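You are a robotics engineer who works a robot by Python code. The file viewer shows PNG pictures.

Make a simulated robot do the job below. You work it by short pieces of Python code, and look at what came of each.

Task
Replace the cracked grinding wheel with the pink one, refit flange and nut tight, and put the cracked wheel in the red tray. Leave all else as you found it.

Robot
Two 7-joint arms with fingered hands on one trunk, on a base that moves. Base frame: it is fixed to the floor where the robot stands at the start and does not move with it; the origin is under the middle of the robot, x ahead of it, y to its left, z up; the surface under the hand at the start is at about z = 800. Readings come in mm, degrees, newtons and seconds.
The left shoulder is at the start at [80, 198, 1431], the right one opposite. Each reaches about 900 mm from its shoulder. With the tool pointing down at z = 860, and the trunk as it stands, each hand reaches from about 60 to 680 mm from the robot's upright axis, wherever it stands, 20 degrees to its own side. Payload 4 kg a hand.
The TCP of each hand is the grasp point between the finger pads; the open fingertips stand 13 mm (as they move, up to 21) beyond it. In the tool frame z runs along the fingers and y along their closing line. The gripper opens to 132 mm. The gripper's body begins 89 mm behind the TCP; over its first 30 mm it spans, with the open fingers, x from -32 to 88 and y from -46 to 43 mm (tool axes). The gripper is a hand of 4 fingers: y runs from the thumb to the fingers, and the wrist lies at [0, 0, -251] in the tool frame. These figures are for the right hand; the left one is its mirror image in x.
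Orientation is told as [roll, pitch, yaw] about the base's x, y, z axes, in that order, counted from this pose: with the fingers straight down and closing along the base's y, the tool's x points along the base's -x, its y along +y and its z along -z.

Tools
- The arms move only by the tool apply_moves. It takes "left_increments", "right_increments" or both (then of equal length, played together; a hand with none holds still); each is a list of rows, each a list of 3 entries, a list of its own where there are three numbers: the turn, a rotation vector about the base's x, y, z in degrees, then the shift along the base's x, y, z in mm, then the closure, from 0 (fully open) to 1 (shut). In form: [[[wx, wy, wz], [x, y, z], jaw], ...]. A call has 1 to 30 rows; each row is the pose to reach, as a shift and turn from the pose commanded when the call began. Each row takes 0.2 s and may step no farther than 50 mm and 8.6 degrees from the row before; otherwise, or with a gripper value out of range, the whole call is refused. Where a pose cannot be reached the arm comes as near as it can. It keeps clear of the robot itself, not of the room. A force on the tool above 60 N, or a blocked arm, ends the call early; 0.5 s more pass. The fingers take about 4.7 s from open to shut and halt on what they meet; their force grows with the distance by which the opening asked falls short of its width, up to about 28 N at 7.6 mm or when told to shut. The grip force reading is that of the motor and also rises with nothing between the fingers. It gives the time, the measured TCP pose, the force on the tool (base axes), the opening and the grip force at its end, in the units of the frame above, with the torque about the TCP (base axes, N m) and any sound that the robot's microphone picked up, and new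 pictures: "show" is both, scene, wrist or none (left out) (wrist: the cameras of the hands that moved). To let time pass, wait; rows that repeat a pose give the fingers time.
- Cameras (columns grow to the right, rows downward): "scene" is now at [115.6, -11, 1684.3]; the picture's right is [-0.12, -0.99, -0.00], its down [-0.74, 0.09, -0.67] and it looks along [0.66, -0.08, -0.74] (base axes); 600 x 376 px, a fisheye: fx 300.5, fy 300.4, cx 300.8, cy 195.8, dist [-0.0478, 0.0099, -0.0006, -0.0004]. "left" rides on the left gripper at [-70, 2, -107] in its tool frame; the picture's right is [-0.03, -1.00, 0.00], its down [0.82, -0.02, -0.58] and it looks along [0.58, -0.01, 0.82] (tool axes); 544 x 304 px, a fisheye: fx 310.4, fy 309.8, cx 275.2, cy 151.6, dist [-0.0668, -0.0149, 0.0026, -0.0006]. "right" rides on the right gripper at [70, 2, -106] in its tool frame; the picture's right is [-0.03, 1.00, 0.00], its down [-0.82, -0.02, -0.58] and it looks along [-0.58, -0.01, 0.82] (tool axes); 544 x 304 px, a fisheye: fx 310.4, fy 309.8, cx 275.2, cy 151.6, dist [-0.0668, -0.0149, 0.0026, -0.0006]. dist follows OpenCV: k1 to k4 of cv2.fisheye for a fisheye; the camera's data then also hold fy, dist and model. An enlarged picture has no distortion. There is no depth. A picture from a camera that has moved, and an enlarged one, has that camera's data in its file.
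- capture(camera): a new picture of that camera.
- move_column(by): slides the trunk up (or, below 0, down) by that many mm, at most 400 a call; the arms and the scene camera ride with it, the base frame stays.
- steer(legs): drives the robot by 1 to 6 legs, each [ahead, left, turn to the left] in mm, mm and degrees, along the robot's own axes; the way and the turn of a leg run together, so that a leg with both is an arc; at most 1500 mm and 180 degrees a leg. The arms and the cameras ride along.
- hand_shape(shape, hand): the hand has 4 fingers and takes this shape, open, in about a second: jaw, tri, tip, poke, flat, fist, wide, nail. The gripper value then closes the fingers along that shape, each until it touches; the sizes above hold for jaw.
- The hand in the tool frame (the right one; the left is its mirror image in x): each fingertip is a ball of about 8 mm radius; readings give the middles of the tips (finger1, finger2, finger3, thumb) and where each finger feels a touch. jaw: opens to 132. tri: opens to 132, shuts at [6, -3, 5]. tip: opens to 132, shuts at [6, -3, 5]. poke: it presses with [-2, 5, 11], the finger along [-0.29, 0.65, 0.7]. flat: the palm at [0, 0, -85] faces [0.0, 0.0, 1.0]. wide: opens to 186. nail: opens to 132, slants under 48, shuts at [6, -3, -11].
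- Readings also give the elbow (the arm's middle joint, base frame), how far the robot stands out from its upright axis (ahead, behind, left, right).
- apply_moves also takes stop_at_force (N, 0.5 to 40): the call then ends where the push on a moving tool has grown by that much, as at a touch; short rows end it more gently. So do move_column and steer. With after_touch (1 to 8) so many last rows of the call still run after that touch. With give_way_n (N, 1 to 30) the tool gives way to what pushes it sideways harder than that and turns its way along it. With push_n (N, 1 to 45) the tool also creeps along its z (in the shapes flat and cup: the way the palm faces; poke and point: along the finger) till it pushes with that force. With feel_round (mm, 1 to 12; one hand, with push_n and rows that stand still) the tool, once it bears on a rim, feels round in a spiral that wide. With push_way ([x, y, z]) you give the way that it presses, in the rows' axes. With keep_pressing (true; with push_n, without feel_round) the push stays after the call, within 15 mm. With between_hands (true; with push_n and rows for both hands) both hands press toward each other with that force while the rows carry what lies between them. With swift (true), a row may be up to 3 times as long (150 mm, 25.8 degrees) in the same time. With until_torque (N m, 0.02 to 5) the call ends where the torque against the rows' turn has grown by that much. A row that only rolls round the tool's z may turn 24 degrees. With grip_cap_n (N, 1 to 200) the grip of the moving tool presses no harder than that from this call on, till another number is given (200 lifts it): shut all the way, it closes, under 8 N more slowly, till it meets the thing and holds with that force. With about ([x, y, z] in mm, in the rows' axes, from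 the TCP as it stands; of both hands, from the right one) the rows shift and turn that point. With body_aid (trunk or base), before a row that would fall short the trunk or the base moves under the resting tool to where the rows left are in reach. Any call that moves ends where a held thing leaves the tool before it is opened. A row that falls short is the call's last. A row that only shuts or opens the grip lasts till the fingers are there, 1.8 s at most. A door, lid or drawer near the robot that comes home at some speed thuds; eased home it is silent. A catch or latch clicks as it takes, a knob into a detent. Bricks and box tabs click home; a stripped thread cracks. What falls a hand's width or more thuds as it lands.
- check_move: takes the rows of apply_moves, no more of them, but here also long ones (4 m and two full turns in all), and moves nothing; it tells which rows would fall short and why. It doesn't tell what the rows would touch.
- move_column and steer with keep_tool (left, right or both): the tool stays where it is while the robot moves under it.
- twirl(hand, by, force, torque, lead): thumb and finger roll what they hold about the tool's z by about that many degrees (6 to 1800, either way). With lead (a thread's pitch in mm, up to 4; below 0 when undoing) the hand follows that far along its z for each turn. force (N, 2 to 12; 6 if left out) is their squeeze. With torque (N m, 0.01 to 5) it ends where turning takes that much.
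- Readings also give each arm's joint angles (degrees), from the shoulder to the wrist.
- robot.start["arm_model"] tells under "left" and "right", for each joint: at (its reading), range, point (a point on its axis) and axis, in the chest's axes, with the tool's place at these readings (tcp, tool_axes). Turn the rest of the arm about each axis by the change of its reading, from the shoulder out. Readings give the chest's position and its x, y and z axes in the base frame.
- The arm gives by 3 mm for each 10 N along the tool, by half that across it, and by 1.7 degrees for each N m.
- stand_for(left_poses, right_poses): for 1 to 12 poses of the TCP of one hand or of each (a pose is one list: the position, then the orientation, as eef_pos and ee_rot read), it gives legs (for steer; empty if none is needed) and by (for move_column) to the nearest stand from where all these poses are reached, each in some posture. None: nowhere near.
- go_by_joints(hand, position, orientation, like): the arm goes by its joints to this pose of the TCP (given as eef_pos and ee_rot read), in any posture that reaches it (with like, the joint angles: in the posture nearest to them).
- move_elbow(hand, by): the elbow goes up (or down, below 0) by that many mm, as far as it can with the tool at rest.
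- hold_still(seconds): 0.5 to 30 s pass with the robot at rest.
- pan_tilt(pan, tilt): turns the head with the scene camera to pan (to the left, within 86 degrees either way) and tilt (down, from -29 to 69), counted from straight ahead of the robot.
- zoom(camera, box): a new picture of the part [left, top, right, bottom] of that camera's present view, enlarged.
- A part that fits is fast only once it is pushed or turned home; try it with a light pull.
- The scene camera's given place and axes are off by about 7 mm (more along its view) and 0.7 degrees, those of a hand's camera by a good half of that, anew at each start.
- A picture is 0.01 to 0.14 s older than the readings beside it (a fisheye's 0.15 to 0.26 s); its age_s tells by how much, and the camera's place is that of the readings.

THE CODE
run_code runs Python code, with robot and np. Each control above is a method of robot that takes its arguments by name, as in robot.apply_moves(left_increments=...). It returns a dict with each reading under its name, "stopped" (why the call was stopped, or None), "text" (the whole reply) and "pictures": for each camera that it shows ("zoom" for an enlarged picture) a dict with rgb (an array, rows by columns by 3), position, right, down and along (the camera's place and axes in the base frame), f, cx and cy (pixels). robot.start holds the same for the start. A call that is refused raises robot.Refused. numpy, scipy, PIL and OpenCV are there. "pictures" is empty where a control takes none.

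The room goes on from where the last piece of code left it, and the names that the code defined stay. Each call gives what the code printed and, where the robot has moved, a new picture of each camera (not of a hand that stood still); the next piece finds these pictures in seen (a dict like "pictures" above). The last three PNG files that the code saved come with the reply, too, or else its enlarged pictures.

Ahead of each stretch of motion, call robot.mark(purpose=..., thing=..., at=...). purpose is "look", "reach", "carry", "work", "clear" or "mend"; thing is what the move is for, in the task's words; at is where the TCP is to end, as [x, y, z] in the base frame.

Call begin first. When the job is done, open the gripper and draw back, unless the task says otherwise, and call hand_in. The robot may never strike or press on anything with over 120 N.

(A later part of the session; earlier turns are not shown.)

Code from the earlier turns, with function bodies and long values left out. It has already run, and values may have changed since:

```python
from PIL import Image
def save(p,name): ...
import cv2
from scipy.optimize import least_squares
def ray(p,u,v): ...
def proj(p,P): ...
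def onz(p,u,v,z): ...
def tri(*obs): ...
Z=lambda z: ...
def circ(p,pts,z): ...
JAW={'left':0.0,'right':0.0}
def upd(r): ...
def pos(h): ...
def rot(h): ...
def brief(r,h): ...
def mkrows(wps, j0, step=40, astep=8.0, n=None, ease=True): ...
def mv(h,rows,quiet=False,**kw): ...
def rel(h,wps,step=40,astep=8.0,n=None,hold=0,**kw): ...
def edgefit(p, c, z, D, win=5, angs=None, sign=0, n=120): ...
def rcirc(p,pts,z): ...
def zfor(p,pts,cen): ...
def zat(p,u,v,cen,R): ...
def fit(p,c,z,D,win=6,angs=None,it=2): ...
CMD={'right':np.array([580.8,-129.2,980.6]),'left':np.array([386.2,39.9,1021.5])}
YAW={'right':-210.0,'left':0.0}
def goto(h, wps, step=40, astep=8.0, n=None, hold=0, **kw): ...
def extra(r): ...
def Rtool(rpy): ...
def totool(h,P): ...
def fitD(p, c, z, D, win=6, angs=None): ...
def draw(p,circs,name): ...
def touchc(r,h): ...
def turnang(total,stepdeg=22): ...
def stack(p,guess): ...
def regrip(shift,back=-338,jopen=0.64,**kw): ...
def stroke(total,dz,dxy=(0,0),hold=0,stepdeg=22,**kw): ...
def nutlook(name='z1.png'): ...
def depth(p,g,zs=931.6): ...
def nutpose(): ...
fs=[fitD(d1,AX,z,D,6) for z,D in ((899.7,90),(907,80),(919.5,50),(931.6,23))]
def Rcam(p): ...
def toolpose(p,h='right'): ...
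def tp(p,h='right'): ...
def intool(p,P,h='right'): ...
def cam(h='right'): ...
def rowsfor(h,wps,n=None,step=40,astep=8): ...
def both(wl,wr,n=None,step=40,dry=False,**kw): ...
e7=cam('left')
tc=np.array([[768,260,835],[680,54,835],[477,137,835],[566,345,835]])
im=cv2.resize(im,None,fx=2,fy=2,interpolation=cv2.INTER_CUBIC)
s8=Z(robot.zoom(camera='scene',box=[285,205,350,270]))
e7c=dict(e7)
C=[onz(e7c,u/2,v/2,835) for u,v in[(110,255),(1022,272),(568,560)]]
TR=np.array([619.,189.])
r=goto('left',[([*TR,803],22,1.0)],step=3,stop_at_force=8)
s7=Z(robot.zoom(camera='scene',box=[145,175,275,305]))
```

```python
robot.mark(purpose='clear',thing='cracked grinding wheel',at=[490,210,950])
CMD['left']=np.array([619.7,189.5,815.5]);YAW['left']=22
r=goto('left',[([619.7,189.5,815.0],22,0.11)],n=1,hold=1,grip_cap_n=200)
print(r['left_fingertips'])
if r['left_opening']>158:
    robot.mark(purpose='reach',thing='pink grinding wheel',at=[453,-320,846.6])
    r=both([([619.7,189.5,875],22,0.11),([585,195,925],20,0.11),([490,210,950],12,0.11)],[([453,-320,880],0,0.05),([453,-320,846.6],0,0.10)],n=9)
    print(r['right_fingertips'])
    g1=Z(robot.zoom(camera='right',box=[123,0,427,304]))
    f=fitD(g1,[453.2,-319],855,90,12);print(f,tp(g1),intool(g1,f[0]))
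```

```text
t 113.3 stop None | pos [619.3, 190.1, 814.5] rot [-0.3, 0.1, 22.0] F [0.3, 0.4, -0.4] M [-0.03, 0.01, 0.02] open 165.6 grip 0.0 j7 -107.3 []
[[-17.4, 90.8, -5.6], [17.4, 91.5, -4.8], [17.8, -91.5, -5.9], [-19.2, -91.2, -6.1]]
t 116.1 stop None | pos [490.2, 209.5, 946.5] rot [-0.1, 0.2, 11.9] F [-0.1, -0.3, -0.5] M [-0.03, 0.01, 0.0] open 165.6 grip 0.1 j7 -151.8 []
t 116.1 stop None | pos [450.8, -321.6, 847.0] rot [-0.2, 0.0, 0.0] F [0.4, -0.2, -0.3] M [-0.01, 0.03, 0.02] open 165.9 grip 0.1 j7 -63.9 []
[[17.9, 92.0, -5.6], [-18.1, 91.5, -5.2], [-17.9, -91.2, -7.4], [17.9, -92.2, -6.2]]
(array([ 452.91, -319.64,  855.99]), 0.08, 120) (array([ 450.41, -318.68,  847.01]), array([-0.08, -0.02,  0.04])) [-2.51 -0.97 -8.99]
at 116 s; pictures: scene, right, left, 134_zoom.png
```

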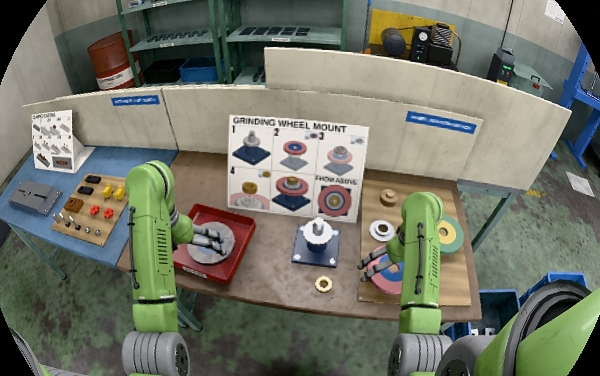

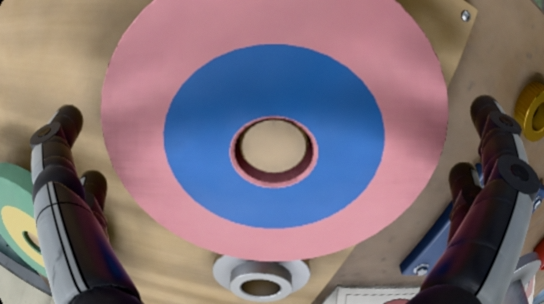

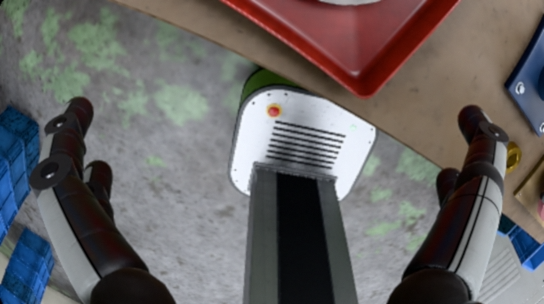

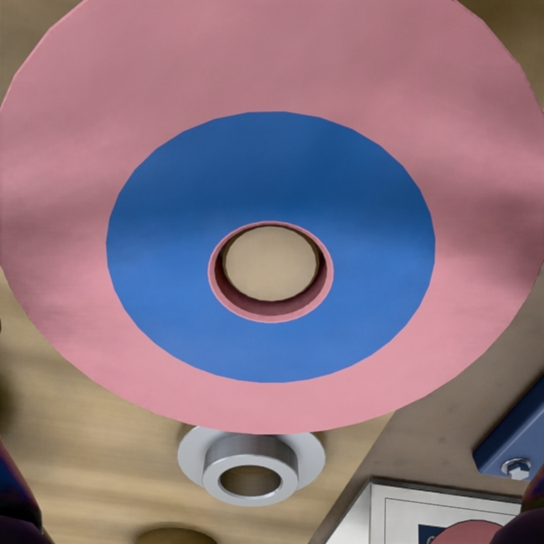

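```python
CMD['right']=np.array([450.6,-319.5,847.0])
r=goto('right',[([452.9,-320.1,847.3],0,0.16)],n=1)
r=goto('right',[([452.9,-320.1,847.3],0,1.0)],n=1,hold=2,grip_cap_n=23)
print(touchc(r,'right'),r['right_fingertips'])
if all(t is not None for t in r['right_touch']):
    robot.mark(purpose='carry',thing='pink grinding wheel',at=[581,-127.4,891])
    r=goto('right',[([452.9,-320.1,872],0,1.0)],step=5,stop_at_force=20)
    print(touchc(r,'right'),r['right_fingertips'])
g2=Z(robot.zoom(camera='right',box=[123,0,427,304]))
f=fitD(g2,[453,-319.6],pos('right')[2]+8.5,90,12);print(f,tp(g2),intool(g2,f[0]))
def fit3(p,P0,Ds,h='right'):
    # pose (centre, normal) of concentric coplanar circles
    obs=[]
    for D in Ds:
        f=fitD(p,P0[:2],P0[2],D,10)[0]
        for u,v in edgefit(p,f[:2],f[2],D,4): obs.append((ray(p,u,v)[1],D/2))
    dd=np.array([o[0] for o in obs]);rr=np.array([o[1] for o in obs]);o=np.array(p['position'])
    def res(x):
        n=np.array([x[3],x[4],1.]);t=((x[:3]-o)@n)/(dd@n)
        return np.linalg.norm(o+t[:,None]*dd-x[:3],axis=1)-rr
    s=least_squares(res,np.r_[P0,0,0],loss='cauchy',f_scale=0.15,x_scale=[1,1,1,.01,.01])
    return s.x[:3],np.degrees(s.x[3:]),np.median(np.abs(s.fun))
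print(fit3(g1,np.array([452.9,-319.6,856]),[90,150]),fit3(g2,f[0],[90,150]))
```

```text
t 116.8 stop None | pos [452.9, -322.3, 846.7] rot [-0.2, 0.1, 0.0] F [-0.3, -0.5, 0.3] M [0.01, -0.02, 0.03] open 156.0 grip 0.1 j7 -63.8 []
t 118.3 stop None | pos [453.1, -320.5, 848.1] rot [-0.2, 0.1, 0.1] F [0.3, 0.2, 2.7] M [0.0, 0.02, 0.06] open 139.7 grip 22.7 j7 -63.8 [('left_mean force', [0.27, -0.23, -0.16]), ('right_mean force', [0.12, 0.41, 1.43]), ('right_touch', [[17.5, 72.3, -1.4], [-17.6, 73.0, -1.7], [-17.1, -70.8, -2.0], [18.2, -71.8, -1.5]])]
(array([0.56, 0.66]), np.float64(74.09816126613366), array([ 452.53, -319.86,  843.1 ])) [[17.6, 77.9, 3.2], [-18.4, 77.7, 1.9], [-17.8, -76.5, 2.6], [19.4, -76.7, 3.1]]
t 120.0 stop None | pos [452.9, -322.7, 872.0] rot [-0.1, 0.1, -0.1] F [-0.1, -0.7, -5.8] M [0.01, 0.0, 0.01] open 138.8 grip 23.2 j7 -61.0 [('right_touch', [[16.5, 72.1, -2.3], [-17.5, 72.7, -2.8], [-16.2, -71.0, -2.4], [18.2, -72.1, -2.3]])]
(array([0.79, 0.41]), np.float64(73.98565014766594), array([ 452.1, -322.3,  867. ])) [[17.6, 77.9, 3.2], [-18.4, 77.7, 1.9], [-17.8, -76.5, 2.6], [19.4, -76.7, 3.1]]
(array([ 454.25, -321.  ,  879.65]), 0.03, 120) (array([ 454.49, -321.5 ,  872.93]), array([-0.01,  0.04,  0.01])) [ 0.24  0.49 -6.72]
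(array([ 452.89, -319.66,  856.21]), array([ 0.59, -0.07]), np.float64(0.0891227154359413)) (array([ 454.28, -321.05,  879.65]), array([ 0.25, -0.18]), np.float64(0.08297225931670837))
at 120 s; pictures: scene, right, 139_zoom.png
```

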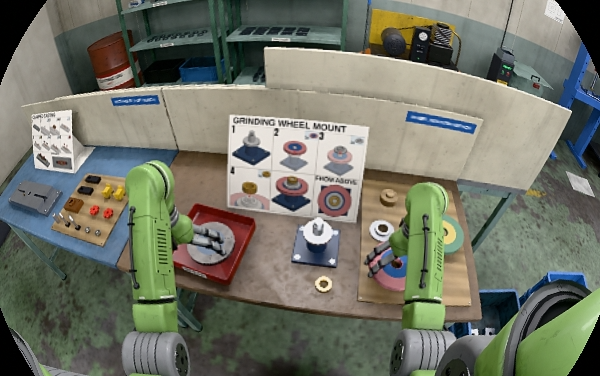

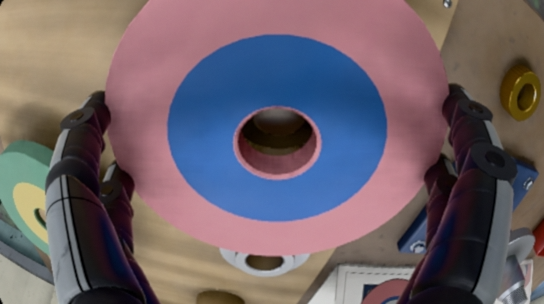

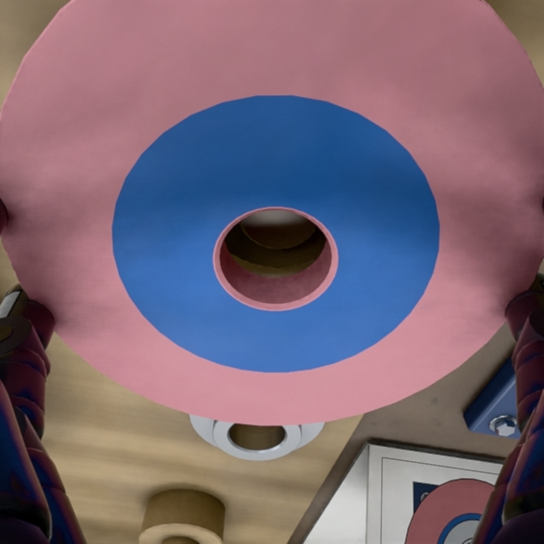

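```python
CMD['right']=np.array([453.9,-321.8,872.5])
r=goto('right',[([458,-315,915],0,1.0),([480,-282,953],0,1.0),([520,-222,962],0,1.0),([570,-146,960],0,1.0),([581.5,-127.5,946],0,1.0)],step=30)
g3=Z(robot.zoom(camera='right',box=[123,0,427,304]))
f=fit3(g3,tp(g3)[0]+[0,0.5,6.7],[90,150]);print(f,tp(g3),intool(g3,f[0]))
g4=Z(robot.zoom(camera='right',box=[222,85,332,195]))
draw(g4,[([581.8,-126.8,930],22.7)],'z1.png')
s9=Z(robot.zoom(camera='scene',box=[280,180,365,265]));save(s9,'z2.png')
```

```text
t 122.8 stop None | pos [582.7, -127.8, 947.2] rot [-0.2, 0.1, 0.0] F [-0.2, 0.1, -6.8] M [0.02, -0.02, 0.03] open 136.7 grip 23.1 j7 -30.9 [('right_touch', [[16.3, 72.5, -2.1], [-17.5, 72.8, -1.7], [-17.5, -71.3, -2.3], [18.2, -72.7, -1.9]])]
(array([ 582.8 , -125.65,  954.37]), array([ 0.24, -0.04]), np.float64(0.07736061602787814)) (array([ 582.94, -126.01,  947.5 ]), array([-0.14,  0.06, -0.05])) [ 0.16  0.34 -6.86]
at 123 s; pictures: scene, right, z1.png, z2.png
```

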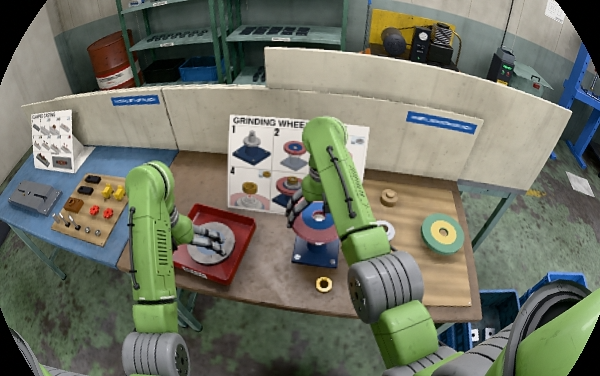

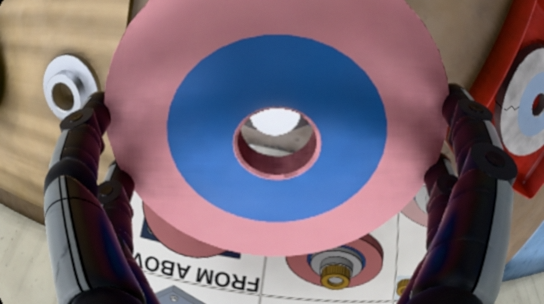

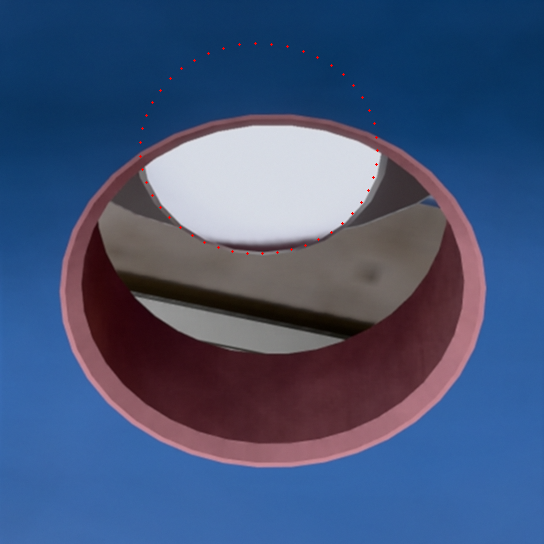

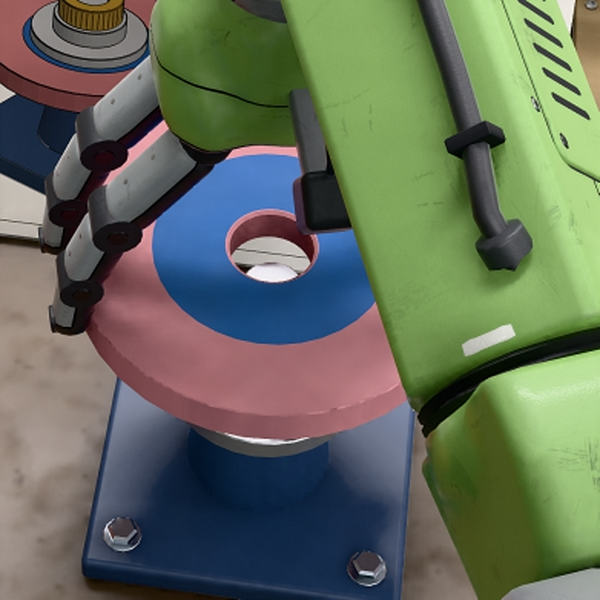

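```python
r=goto('right',[([581.3,-128.4,927.5],0,1.0)],step=4,stop_at_force=6)
g5=Z(robot.zoom(camera='right',box=[123,0,427,304]))
f=fit3(g5,tp(g5)[0]+[0,0.5,6.7],[90,150]);print(f,tp(g5),intool(g5,f[0]))
g6=Z(robot.zoom(camera='right',box=[222,85,332,195]))
sd=fit(g6,[581.8,-126.6],930,23.0,12);print('stud',sd)
draw(g6,[(np.r_[sd[0],930],sd[1]),(f[0],32.3)],'z1.png')
err=sd[0]-f[0][:2];print(err)
if r['stopped'] is None and np.linalg.norm(err)<2.5:
    xy=CMD['right'][:2]+err
    r=goto('right',[([*xy,925],0,1.0),([*xy,884],0,1.0)],step=3.5,stop_at_force=11)
    g7=Z(robot.zoom(camera='right',box=[123,0,427,304]))
    f=fit3(g7,tp(g7)[0]+[0,0.5,6.7],[90,150]);print(f,tp(g7),intool(g7,f[0]));save(g7,'z2.png')
s9=Z(robot.zoom(camera='scene',box=[280,185,365,270]));save(s9,'z3.png')
```

```text
t 124.5 stop None | pos [582.7, -128.0, 925.2] rot [-0.2, 0.1, 0.0] F [-0.5, -0.4, -5.0] M [-0.01, 0.04, 0.02] open 136.6 grip 22.5 j7 -33.3 [('right_touch', [[16.8, 71.8, -2.5], [-17.6, 73.2, -1.7], [-17.3, -70.8, -2.5], [18.0, -72.4, -1.8]])]
(array([ 584.48, -127.13,  933.44]), array([ 0.33, -0.08]), np.float64(0.075166649678998)) (array([ 584.64, -127.51,  926.6 ]), array([-0.12,  0.07, -0.  ])) [ 0.16  0.36 -6.84]
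stud (array([ 582.39, -127.47]), 23.73, 0.09, 86)
[-2.1  -0.33]
t 127.7 stop stopped in row 14 (right hand): the force on the tool changed by as much as was asked; the commanded pose now lies on the row's line, as far along as the tool got | pos [581.8, -128.1, 892.8] rot [-0.2, 0.1, 0.0] F [0.9, 1.4, -2.4] M [0.0, 0.03, 0.01] open 136.1 grip 23.1 j7 -36.9 [('right_touch', [[18.0, 71.3, -2.0], [-18.2, 72.8, -1.4], [-17.2, -71.3, -2.0], [18.1, -72.3, -2.6]])]
(array([ 581.67, -126.53,  901.14]), array([ 0.45, -0.09]), np.float64(0.07976810085406072)) (array([ 581.89, -127.05,  894.13]), array([-0.1 ,  0.04,  0.1 ])) [ 0.23  0.5  -7.01]
at 128 s; pictures: scene, right, z1.png, z2.png, z3.png
```

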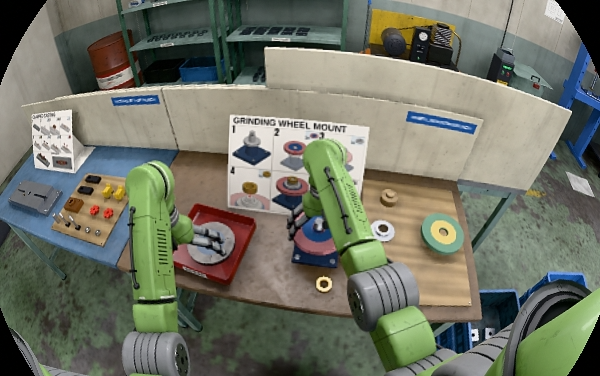

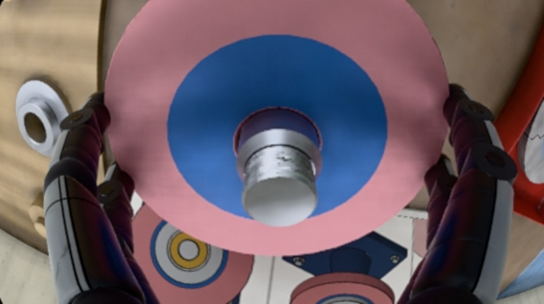

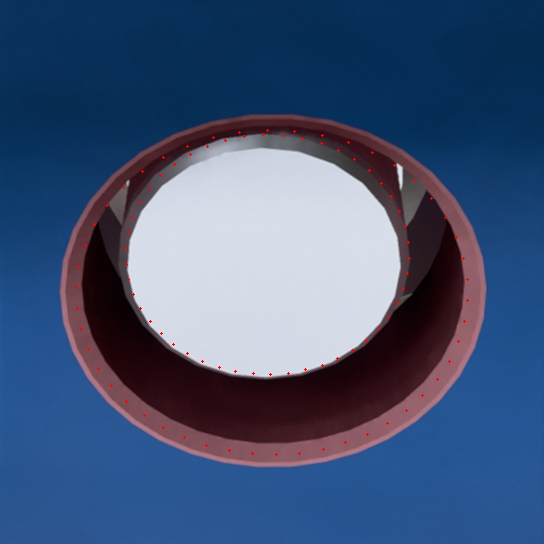

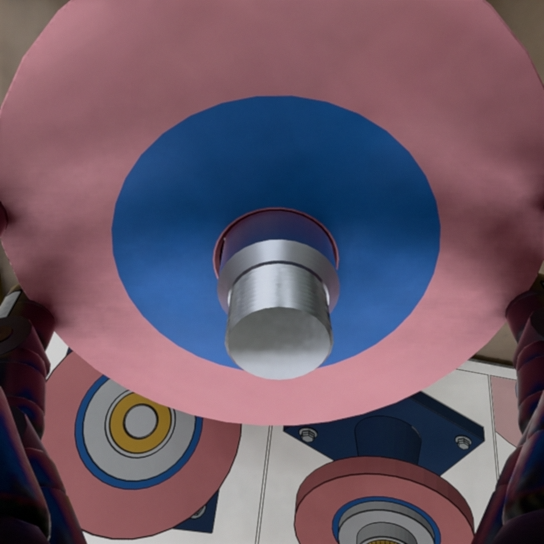

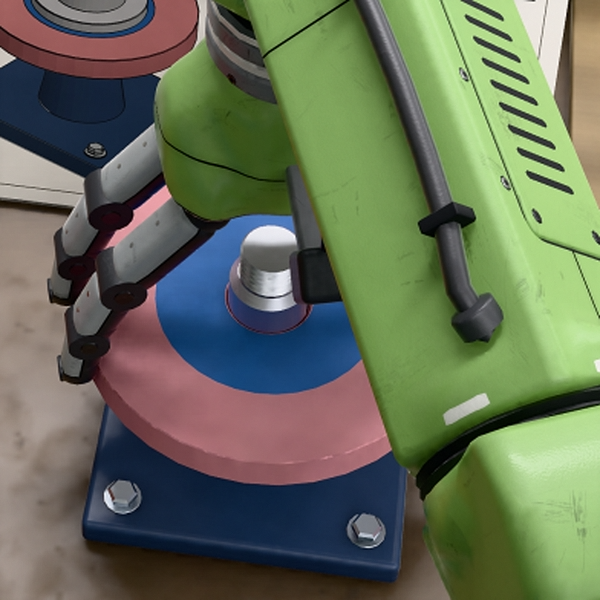

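```python
robot.mark(purpose='clear',thing='pink grinding wheel',at=[581.5,-127.5,955])
CMD['right']=np.array([581.8,-127.4,893.5]);YAW['right']=0
r=goto('right',[([581.8,-127.4,892.5],0,0.11)],n=1,hold=1,grip_cap_n=200)
assert r['right_opening']>158
r=goto('right',[([581.8,-127.4,955],0,0.11)],step=22)
g8=Z(robot.zoom(camera='right',box=[135,0,415,280]))
print(fit3(g8,np.array([581.5,-126.8,899.5]),[90,150]),fitD(g8,[582,-126.8],929,23,6),tp(g8));save(g8,'z1.png')
robot.mark(purpose='reach',thing='flange',at=[601.5,-336,833])
r=goto('right',[([592,-235,952],0,0.2),([600,-315,930],0,0.26),([601.5,-336,895],0,0.29)],step=36)
r=upd(robot.hand_shape(shape='jaw',hand='right'));JAW['right']=0.0;brief(r,'right')
g9=Z(robot.zoom(camera='right',box=[175,0,375,200]))
fs=[fitD(g9,[601.7,-336],z,D,10) for z,D in ((820,80),(832.5,50))];print(fs,tp(g9))
draw(g9,[(f[0],D) for f,D in zip(fs,(80,50))],'z2.png')
```

```text
t 128.6 stop None | pos [579.6, -129.3, 891.3] rot [-0.2, 0.1, 0.0] F [0.1, 0.3, 0.2] M [-0.01, -0.01, 0.02] open 149.0 grip 0.1 j7 -37.1 []
Traceback (most recent call last):
  File "code41", line 5, in <module>
    assert r['right_opening']>158
           ^^^^^^^^^^^^^^^^^^^^^^
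AssertionError
at 129 s; pictures: scene, right
```

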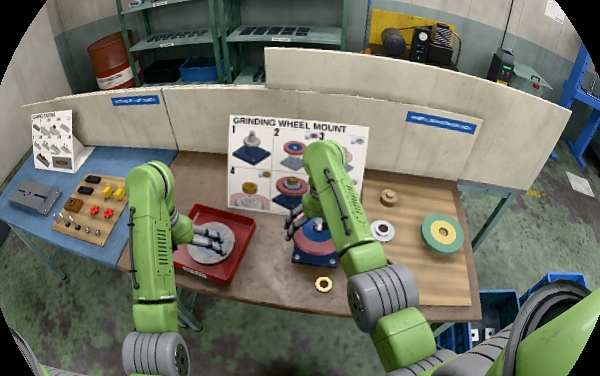

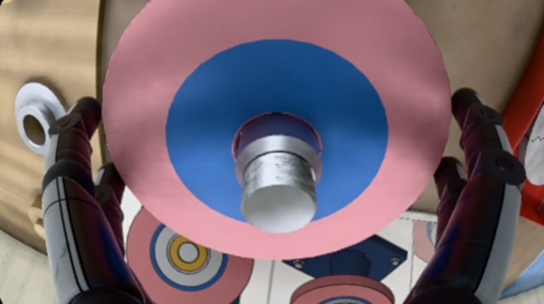

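```python
r=goto('right',[([581.8,-127.4,955],0,0.11)],step=22)
g8=Z(robot.zoom(camera='right',box=[135,0,415,280]))
print(fit3(g8,np.array([581.5,-126.8,899.5]),[90,150]),fitD(g8,[582,-126.8],929,23,6),tp(g8));save(g8,'z1.png')
assert r['stopped'] is None and r['right_opening']>158
robot.mark(purpose='reach',thing='flange',at=[601.5,-336,833])
r=goto('right',[([592,-235,952],0,0.2),([600,-315,930],0,0.26),([601.5,-336,895],0,0.29)],step=36)
r=upd(robot.hand_shape(shape='jaw',hand='right'));JAW['right']=0.0;brief(r,'right')
g9=Z(robot.zoom(camera='right',box=[175,0,375,200]))
fs=[fitD(g9,[601.7,-336],z,D,10) for z,D in ((820,80),(832.5,50))];print(fs,tp(g9))
draw(g9,[(f[0],D) for f,D in zip(fs,(80,50))],'z2.png')
```

```text
t 130.3 stop None | pos [579.3, -129.1, 956.0] rot [-0.2, 0.0, 0.0] F [0.0, 0.6, 0.1] M [0.01, -0.01, -0.02] open 164.8 grip 0.1 j7 -30.3 []
(array([ 580.5 , -128.12,  900.74]), array([0.62, 0.04]), np.float64(0.07053793571219913)) (array([ 581.98, -127.54,  930.58]), 0.01, 120) (array([ 579.04, -128.2 ,  956.46]), array([-0.17,  0.01,  0.01]))
t 132.4 stop None | pos [599.6, -336.1, 893.4] rot [-0.1, 0.1, 0.0] F [-0.2, 0.2, 0.0] M [0.02, 0.0, -0.01] open 131.3 grip 0.1 j7 -61.4 []
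t 133.3 stop None | pos [600.1, -336.4, 893.3] rot [-0.2, 0.1, 0.0] F [0.3, 0.0, -0.4] M [0.0, 0.01, -0.02] open 131.2 grip 0.1 j7 -61.4 []
[(array([ 602.13, -334.2 ,  820.86]), 0.06, 120), (array([ 602.91, -334.25,  831.13]), 0.07, 120)] (array([ 600.77, -335.33,  894.12]), array([-0.02,  0.05,  0.07]))
at 133 s; pictures: scene, right, z1.png, z2.png
```

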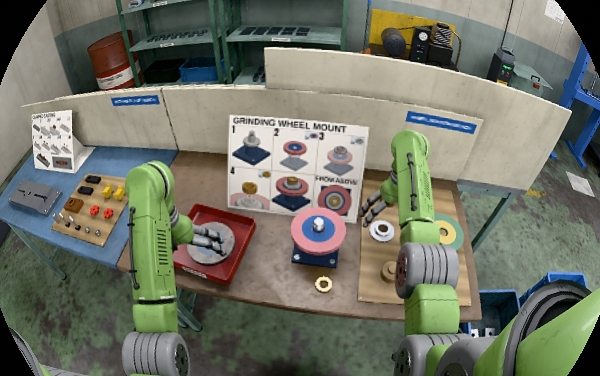

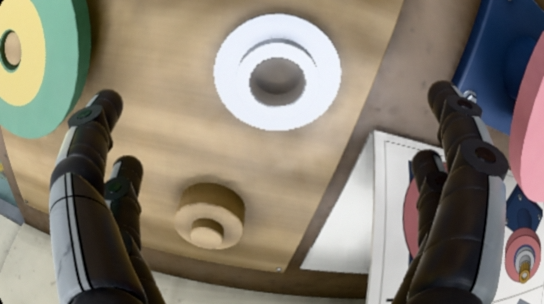

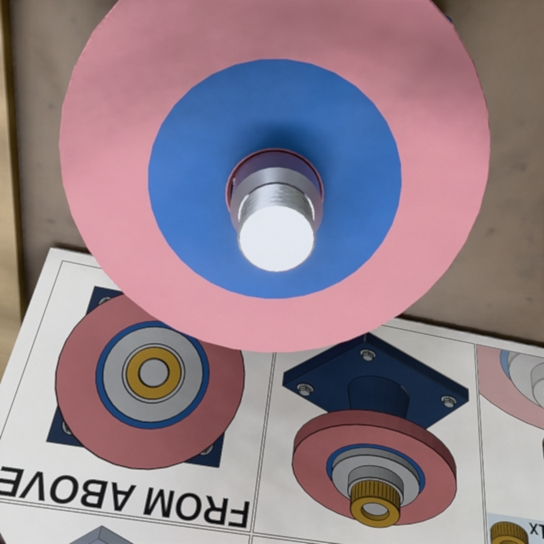

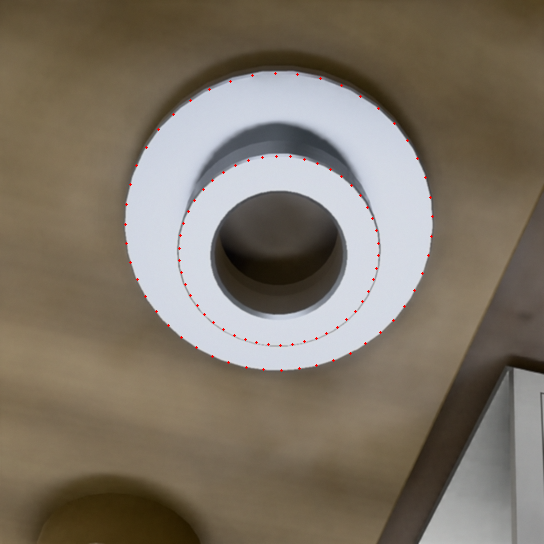

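```python
CMD['right']=np.array([600.7,-335.4,893.9])
r=goto('right',[([602,-334.5,841],0,0.61)],n=13)
p=cam();print(tp(p))
r=goto('right',[([602,-334.5,829],0,0.61)],step=2.5,stop_at_force=3)
print(tp(cam()))
r=goto('right',[(CMD['right']+[0,0,0.4],YAW['right'],1.0)],n=1,hold=2,grip_cap_n=16)
print(touchc(r,'right'),r['right_fingertips'])
h2=Z(robot.zoom(camera='right',box=[165,15,385,235]));save(h2,'z1.png');print(tp(h2))
f=fitD(h2,[602.3,-334.2],832.5,50,8);print(f,intool(h2,f[0]))
```

```text
t 136.3 stop None | pos [601.4, -334.7, 842.1] rot [-0.2, 0.1, 0.0] F [0.2, -0.2, -0.6] M [-0.02, -0.01, 0.04] open 43.6 grip 0.1 j7 -66.2 []
(array([ 601.37, -335.4 ,  841.72]), array([-0.11,  0.05, -0.01]))
t 138.2 stop stopped in row 6 (right hand): the force on the tool changed by as much as was asked; the commanded pose now lies on the row's line, as far along as the tool got | pos [601.7, -335.4, 831.8] rot [-0.1, 0.1, 0.0] F [0.2, -0.5, 0.3] M [0.01, 0.0, 0.01] open 51.7 grip 0.0 j7 -67.2 [('right_touch', [None, [-15.6, 33.7, 15.5], None, None])]
(array([ 602.11, -335.94,  832.44]), array([-0.06,  0.03,  0.04]))
t 139.9 stop None | pos [601.6, -335.2, 831.5] rot [-0.2, 0.1, 0.0] F [0.6, 0.6, -0.1] M [0.02, 0.04, 0.04] open 32.0 grip 11.2 j7 -67.2 [('left_mean force', [-0.01, -0.25, -0.13]), ('right_mean force', [-0.08, 0.87, -0.13]), ('right_touch', [[15.7, 19.0, 5.1], [-15.9, 19.8, 4.5], [-16.8, -17.9, 4.7], [16.1, -19.3, 4.9]])]
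(array([-0.05,  0.12]), np.float64(24.93137463986847), array([ 601.64, -335.1 ,  826.5 ])) [[17.8, 23.7, 5.5], [-17.9, 23.2, 5.6], [-17.8, -22.5, 5.2], [19.0, -23.3, 4.7]]
(array([ 602.04, -335.73,  832.1 ]), array([-0.1 ,  0.06,  0.03]))
(array([ 602.57, -335.48,  832.26]), 0.05, 82) [-0.53  0.25 -0.16]
at 140 s; pictures: scene, right, z1.png
```

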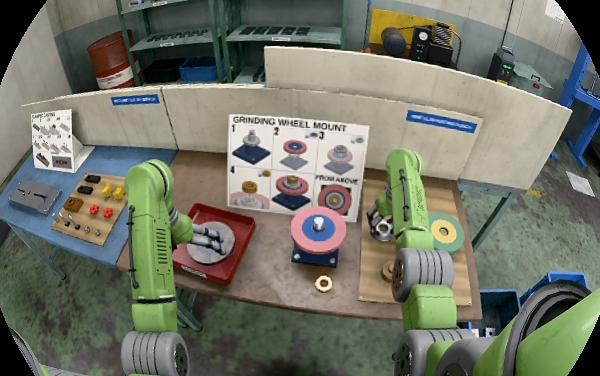

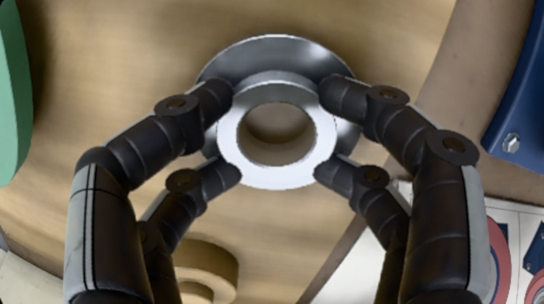

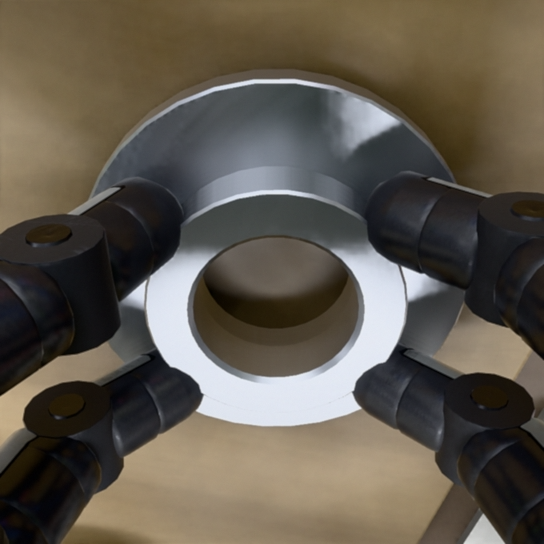

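```python
robot.mark(purpose='carry',thing='flange',at=[581.3,-127.5,919])
CMD['right']=np.array([601.9,-335.5,832.2]);YAW['right']=0
r=goto('right',[([601.9,-335.5,870],0,1.0),([599,-315,925],0,1.0),([592,-250,960],0,1.0),([583,-150,966],0,1.0),([581.3,-127.6,956],0,1.0)],step=26)
print(touchc(r,'right'),r['right_fingertips'])
h3=Z(robot.zoom(camera='right',box=[185,30,365,210]));print(tp(h3))
f=fitD(h3,tp(h3)[0][:2]+[0.5,0.2],tp(h3)[0][2],50,8);print(f,intool(h3,f[0]))
draw(h3,[([581.9,-127.2,930.3],23),(f[0],50)],'z1.png')
print('blotter',fitD(h3,[580.8,-127.8],900.5,90,8,angs=np.arange(110,250,3)))
s9=Z(robot.zoom(camera='scene',box=[280,180,365,265]));save(s9,'z2.png')
```

```text
t 143.0 stop None | pos [579.6, -128.7, 956.9] rot [-0.2, 0.1, 0.0] F [0.2, 0.7, -3.6] M [-0.01, -0.01, -0.01] open 31.9 grip 15.7 j7 -30.3 [('right_touch', [[16.1, 19.1, 5.4], [-16.0, 18.3, 4.4], [-15.6, -18.4, 5.4], [16.8, -18.1, 5.6]])]
(array([0.47, 0.16]), np.float64(24.526284301317446), array([ 579.12, -128.55,  951.9 ])) [[17.8, 23.7, 5.5], [-17.9, 23.2, 5.6], [-17.8, -22.5, 5.2], [19.0, -23.3, 4.7]]
(array([ 581.  , -127.46,  956.54]), array([-0.23,  0.03,  0.05]))
(array([ 581.36, -127.33,  956.67]), 0.03, 86) [-0.36  0.13 -0.13]
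blotter (array([ 580.8 , -127.31,  900.57]), 0.04, 21)
at 143 s; pictures: scene, right, z1.png, z2.png
```

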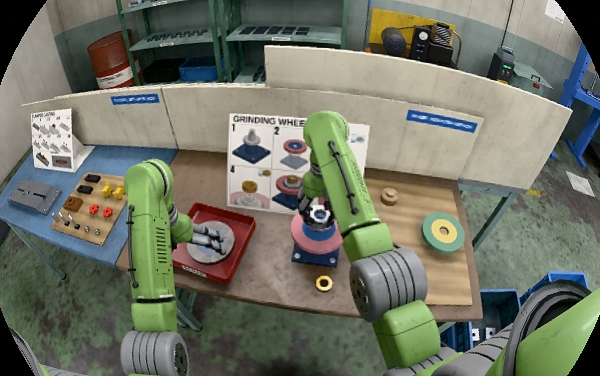

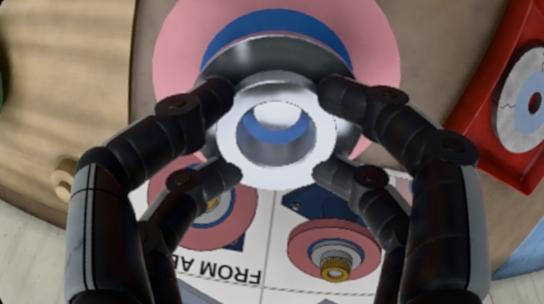

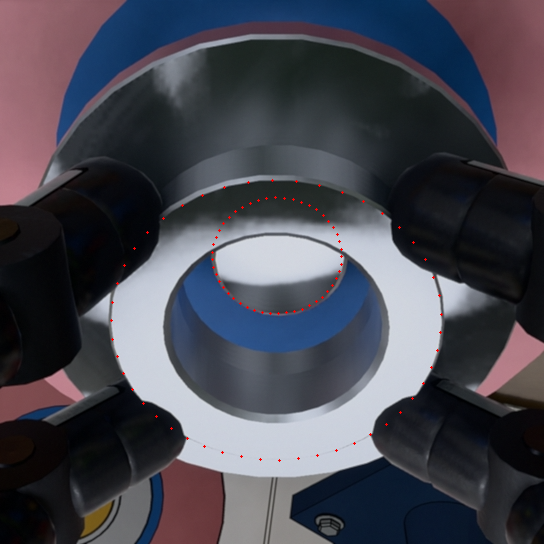

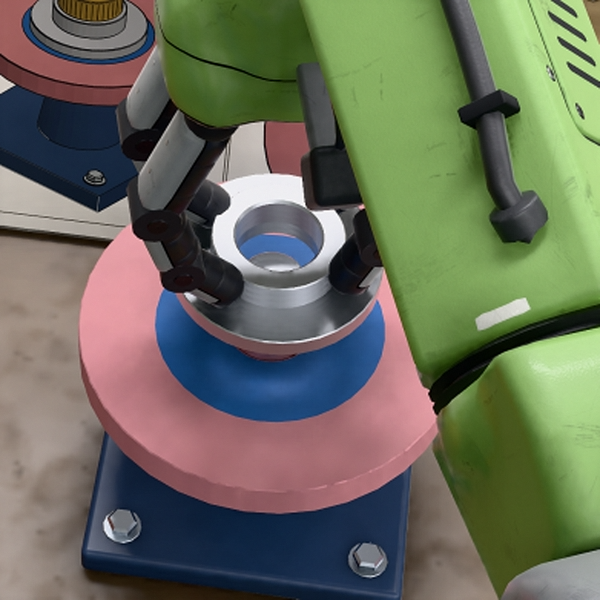

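```python
r=goto('right',[([581.5,-127.3,945],0,1.0),([581.5,-127.3,912],0,1.0)],step=3.5,stop_at_force=7)
print(r['right_fingertips'])
h4=Z(robot.zoom(camera='right',box=[165,15,385,235]));print(tp(h4))
f=fitD(h4,tp(h4)[0][:2]+[0.5,0.2],tp(h4)[0][2],50,8);print(f,intool(h4,f[0]),'stud',fitD(h4,[582,-127],930.5,23,8))
save(h4,'z1.png')
s9=Z(robot.zoom(camera='scene',box=[280,185,365,270]));save(s9,'z2.png')
```

```text
t 146.3 stop stopped in row 14 (right hand): the force on the tool changed by as much as was asked; the commanded pose now lies on the row's line, as far along as the tool got | pos [581.0, -129.0, 917.7] rot [0.0, 0.0, 0.0] F [2.3, 2.3, -2.6] M [0.01, -0.04, 0.0] open 32.2 grip 15.6 j7 -34.7 [('right_touch', [[15.9, 18.5, 5.5], [-15.4, 18.8, 5.1], [-15.3, -18.3, 6.1], [16.6, -18.2, 4.1]])]
[[17.8, 23.7, 5.5], [-17.9, 23.2, 5.6], [-17.8, -22.5, 5.2], [19.4, -22.5, 3.8]]
(array([ 580.17, -127.16,  918.79]), array([-0.14, -0.01, -0.02]))
(array([ 580.66, -126.98,  919.13]), 0.05, 77) [-0.48  0.18 -0.35] stud (array([ 580.76, -126.86,  931.33]), 0.06, 120)
at 146 s; pictures: scene, right, z1.png, z2.png
```

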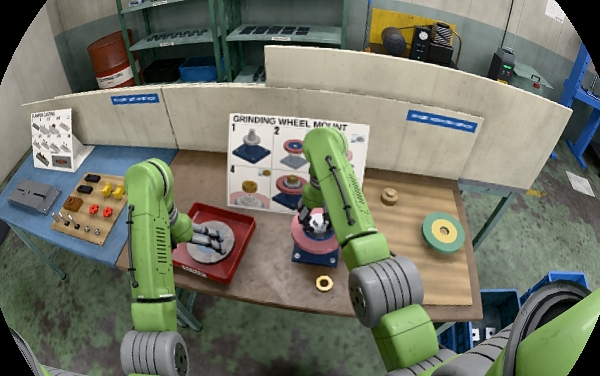

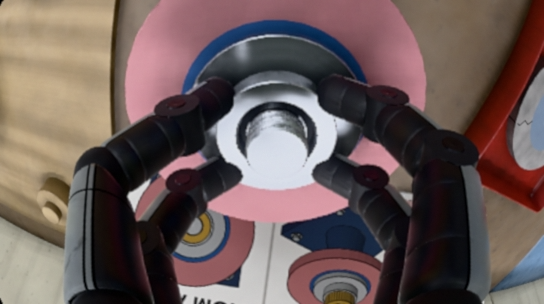

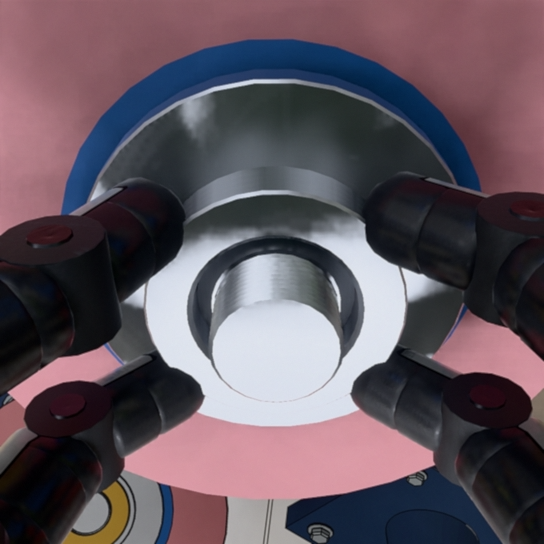

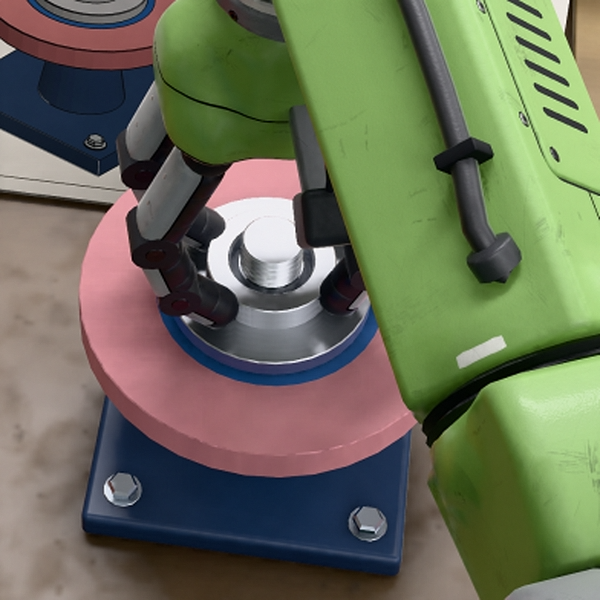

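```python
robot.mark(purpose='clear',thing='flange',at=[581,-127.5,955])
CMD['right']=np.array([580.3,-127.8,918.4]);YAW['right']=0
r=goto('right',[(CMD['right'],0,0.6)],n=1,grip_cap_n=200)
robot.mark(purpose='reach',thing='nut',at=[452.5,-127.3,816])
r=goto('right',[([580.3,-127.8,952],0,0.6),([555,-127.6,962],0,0.6),([490,-127.4,955],0,0.6),([455,-127.3,925],0,0.6),([452.5,-127.3,850],0,0.6)],step=28)
i1=Z(robot.zoom(camera='right',box=[195,15,355,175]));print(tp(i1))
f=fitD(i1,[453,-127],817.5,44,12);print(f,intool(i1,f[0]));draw(i1,[(f[0],44)],'z1.png')
```

```text
t 148.0 stop None | pos [579.9, -130.0, 917.5] rot [-0.1, 0.0, 0.0] F [-0.3, 0.8, 1.8] M [0.07, -0.01, 0.01] open 53.6 grip 0.1 j7 -34.6 [('left_mean force', [-0.06, -0.13, -0.24]), ('right_mean force', [0.62, -0.02, 0.07]), ('right_touch', [None, [-15.3, 35.8, 14.1], None, None])]
t 150.4 stop None | pos [453.6, -128.9, 850.2] rot [-0.1, 0.1, 0.0] F [-0.1, 0.6, -1.2] M [-0.01, -0.02, 0.01] open 53.2 grip 0.0 j7 -35.3 []
(array([ 452.17, -127.16,  851.55]), array([-0.07,  0.1 , -0.12]))
(array([ 452.5 , -126.04,  814.69]), 0.02, 120) [-0.4   1.17 36.86]
at 150 s; pictures: scene, right, z1.png
```

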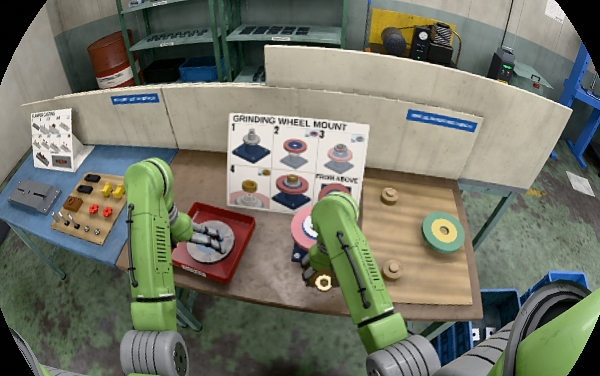

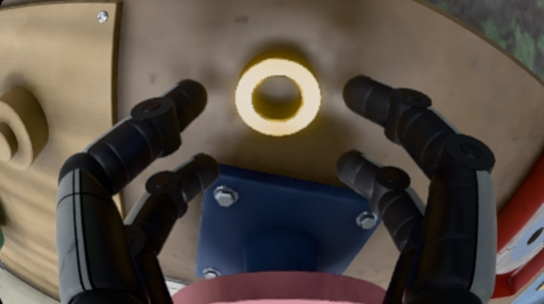

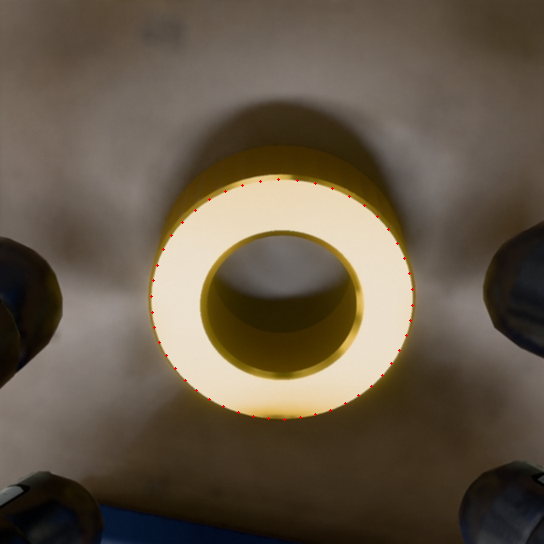

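```python
CMD['right']=np.array([452.4,-127.4,851.2])
r=goto('right',[([451.6,-126.3,824],0,0.63)],step=14)
r=goto('right',[([451.6,-126.3,815.3],0,0.63)],step=3,stop_at_force=3)
print(tp(cam()))
r=goto('right',[(CMD['right'],YAW['right'],1.0)],n=1,hold=2,grip_cap_n=20)
print(touchc(r,'right'),r['right_fingertips'])
i2=Z(robot.zoom(camera='right',box=[195,50,355,210]));print(tp(i2))
f=fitD(i2,[451.5,-126.2],817,43.2,10);print(f,intool(i2,f[0]));draw(i2,[(f[0],43.2)],'z1.png')
```

```text
t 151.6 stop None | pos [451.7, -125.6, 822.5] rot [-0.1, 0.0, 0.0] F [-0.2, -0.5, 1.5] M [0.03, -0.01, -0.01] open 49.7 grip 0.1 j7 -37.9 []
t 152.7 stop None | pos [450.4, -124.7, 814.5] rot [-0.1, 0.0, 0.0] F [0.5, 0.5, 1.1] M [0.06, 0.02, 0.01] open 49.7 grip 0.1 j7 -38.7 [('right_touch', [[17.9, 32.6, 15.4], None, None, None])]
(array([ 451.71, -124.18,  815.44]), array([-0.14,  0.03, -0.04]))
t 155.0 stop None | pos [450.9, -126.9, 812.9] rot [-0.1, 0.1, 0.0] F [-1.3, -0.2, 0.0] M [0.03, 0.01, 0.01] open 24.7 grip 13.7 j7 -38.7 [('left_mean force', [0.06, 0.06, 0.03]), ('right_mean force', [-0.17, 0.3, 1.13]), ('right_touch', [[14.8, 13.2, 4.5], [-14.8, 15.8, 5.2], [-14.5, -17.7, 4.5], [16.4, -15.4, 5.0]])]
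(array([-0.76, -1.33]), np.float64(21.75415642170071), array([ 451.65, -128.24,  807.9 ])) [[18.6, 16.0, 3.4], [-17.8, 17.3, 4.1], [-17.6, -21.6, 3.9], [19.1, -18.1, 5.4]]
(array([ 452.18, -124.7 ,  813.32]), array([-0.12,  0.04,  0.01]))
(array([ 453.81, -126.43,  816.9 ]), 0.09, 74) [-1.63 -1.74 -3.58]
at 155 s; pictures: scene, right, z1.png
```

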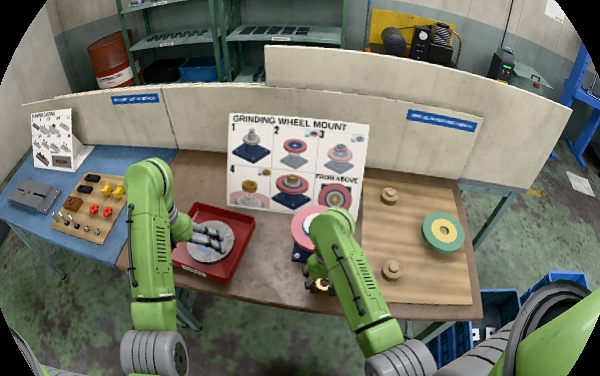

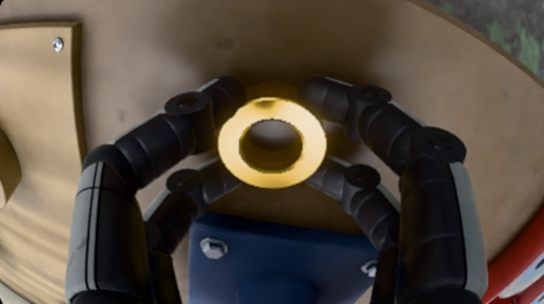

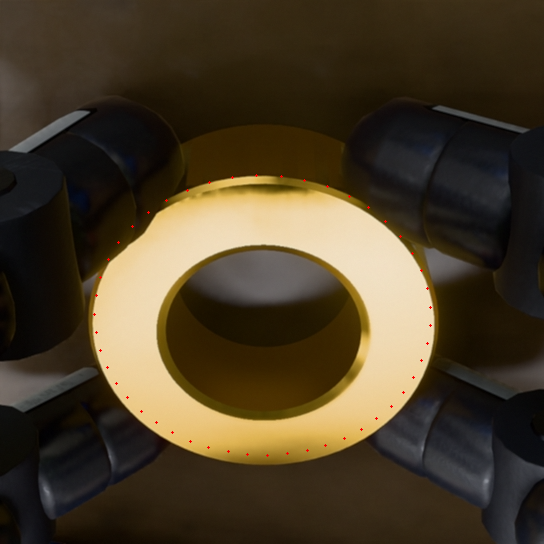

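```python
robot.mark(purpose='carry',thing='nut',at=[581,-127.6,942])
CMD['right']=np.array([451.7,-125.4,814.2]);YAW['right']=0
d=(np.array([581,-127.6,940])-CMD['right']).tolist()
for sgn,rg in ((1,range(110,160,5)),(-1,range(180,230,5))):
    print(list(rg),robot.check_move(right_increments=[[[0,0,0],d,1.0],[[0,0,sgn*90],d,1.0]]+[[[0,0,sgn*a],d,1.0] for a in rg])['text'].split('\n')[0])
Y0=130
offt=np.array([-0.8,-1.5,0]);xy=np.array([581.0,-127.7])-(Rtool([0,0,Y0])@offt)[:2];print(xy)
wps=[([451.7,-125.4,860],0,1.0),([452,-125.4,915],4,1.0),([475,-126,955],36,1.0),([560,-127.5,964],110,1.0),([*xy,950],Y0,1.0)]
rows=rowsfor('right',wps,step=32);t=robot.check_move(right_increments=rows)['text'];print(len(rows),t)
if 'every row' in t:
    r=goto('right',wps,step=32)
    print(touchc(r,'right'),r['right_fingertips'],r['right_joint angles'])
    j1=Z(robot.zoom(camera='right',box=[165,0,385,220]));print(tp(j1))
    t0,R_=toolpose(j1);g=t0+R_@[-0.8,-1.5,-4.5]
    n=fitD(j1,g[:2],g[2],44,8);print('nut',n,intool(j1,n[0]))
    w=fitD(j1,[581,-127.8],900.3,90,6);fl=fitD(j1,[581,-127.8],907,80,5);print(w,fl)
    draw(j1,[(n[0],44),(w[0],90),(fl[0],80)],'z1.png')
    j2=Z(robot.zoom(camera='right',box=[205,55,345,195]));draw(j2,[([581,-127.8,931],23),([581,-127.8,919.3],50)],'z2.png')
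    s9=Z(robot.zoom(camera='scene',box=[290,185,350,245]));save(s9,'z3.png')
```

```text
[110, 115, 120, 125, 130, 135, 140, 145, 150, 155] every row is in reach
[180, 185, 190, 195, 200, 205, 210, 215, 220, 225] right hand would fall short: row 11, 12 (row 11: joint 4, 7 at its end (1 is at the shoulder); short by 3.0 mm and 6.0 degrees; another posture of the arm reaches the last pose; with body_aid the robot looks for a place from which the rows are in reach)
[ 580.37 -129.28]
20 every row is in reach
right fingertips at the last pose, as now bent (base frame): [[580.0, -155.0, 945.0], [555.0, -128.0, 945.0], [586.0, -103.0, 946.0], [607.0, -133.0, 944.0]]
t 159.5 stop None | pos [580.6, -130.9, 950.2] rot [0.1, -0.1, 129.9] F [0.6, 0.0, -0.9] M [-0.03, 0.05, -0.01] open 24.8 grip 20.5 j7 -153.9 [('right_touch', [[14.5, 11.9, 3.7], [-14.4, 15.2, 4.1], [-14.7, -18.0, 4.1], [16.6, -14.4, 4.0]])]
(array([-1.16, -1.93]), np.float64(21.317619023813446), array([ 581.32, -128.77,  945.2 ])) [[18.6, 16.0, 3.4], [-17.8, 17.3, 4.1], [-17.8, -20.8, 3.7], [18.2, -18.2, 4.1]] [-7.7, 12.1, 60.7, 38.9, 58.4, -145.8, -153.9]
(array([ 581.47, -130.51,  949.68]), array([  0.08,  -0.09, 130.07]))
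nut (array([ 581.78, -128.75,  955.76]), 0.09, 116) [-1.15 -1.35 -6.08]
(array([ 581.77, -128.62,  900.12]), 0.06, 82) (array([ 581.65, -128.49,  907.92]), 0.07, 83)
at 159 s; pictures: scene, right, z1.png, z2.png, z3.png
```

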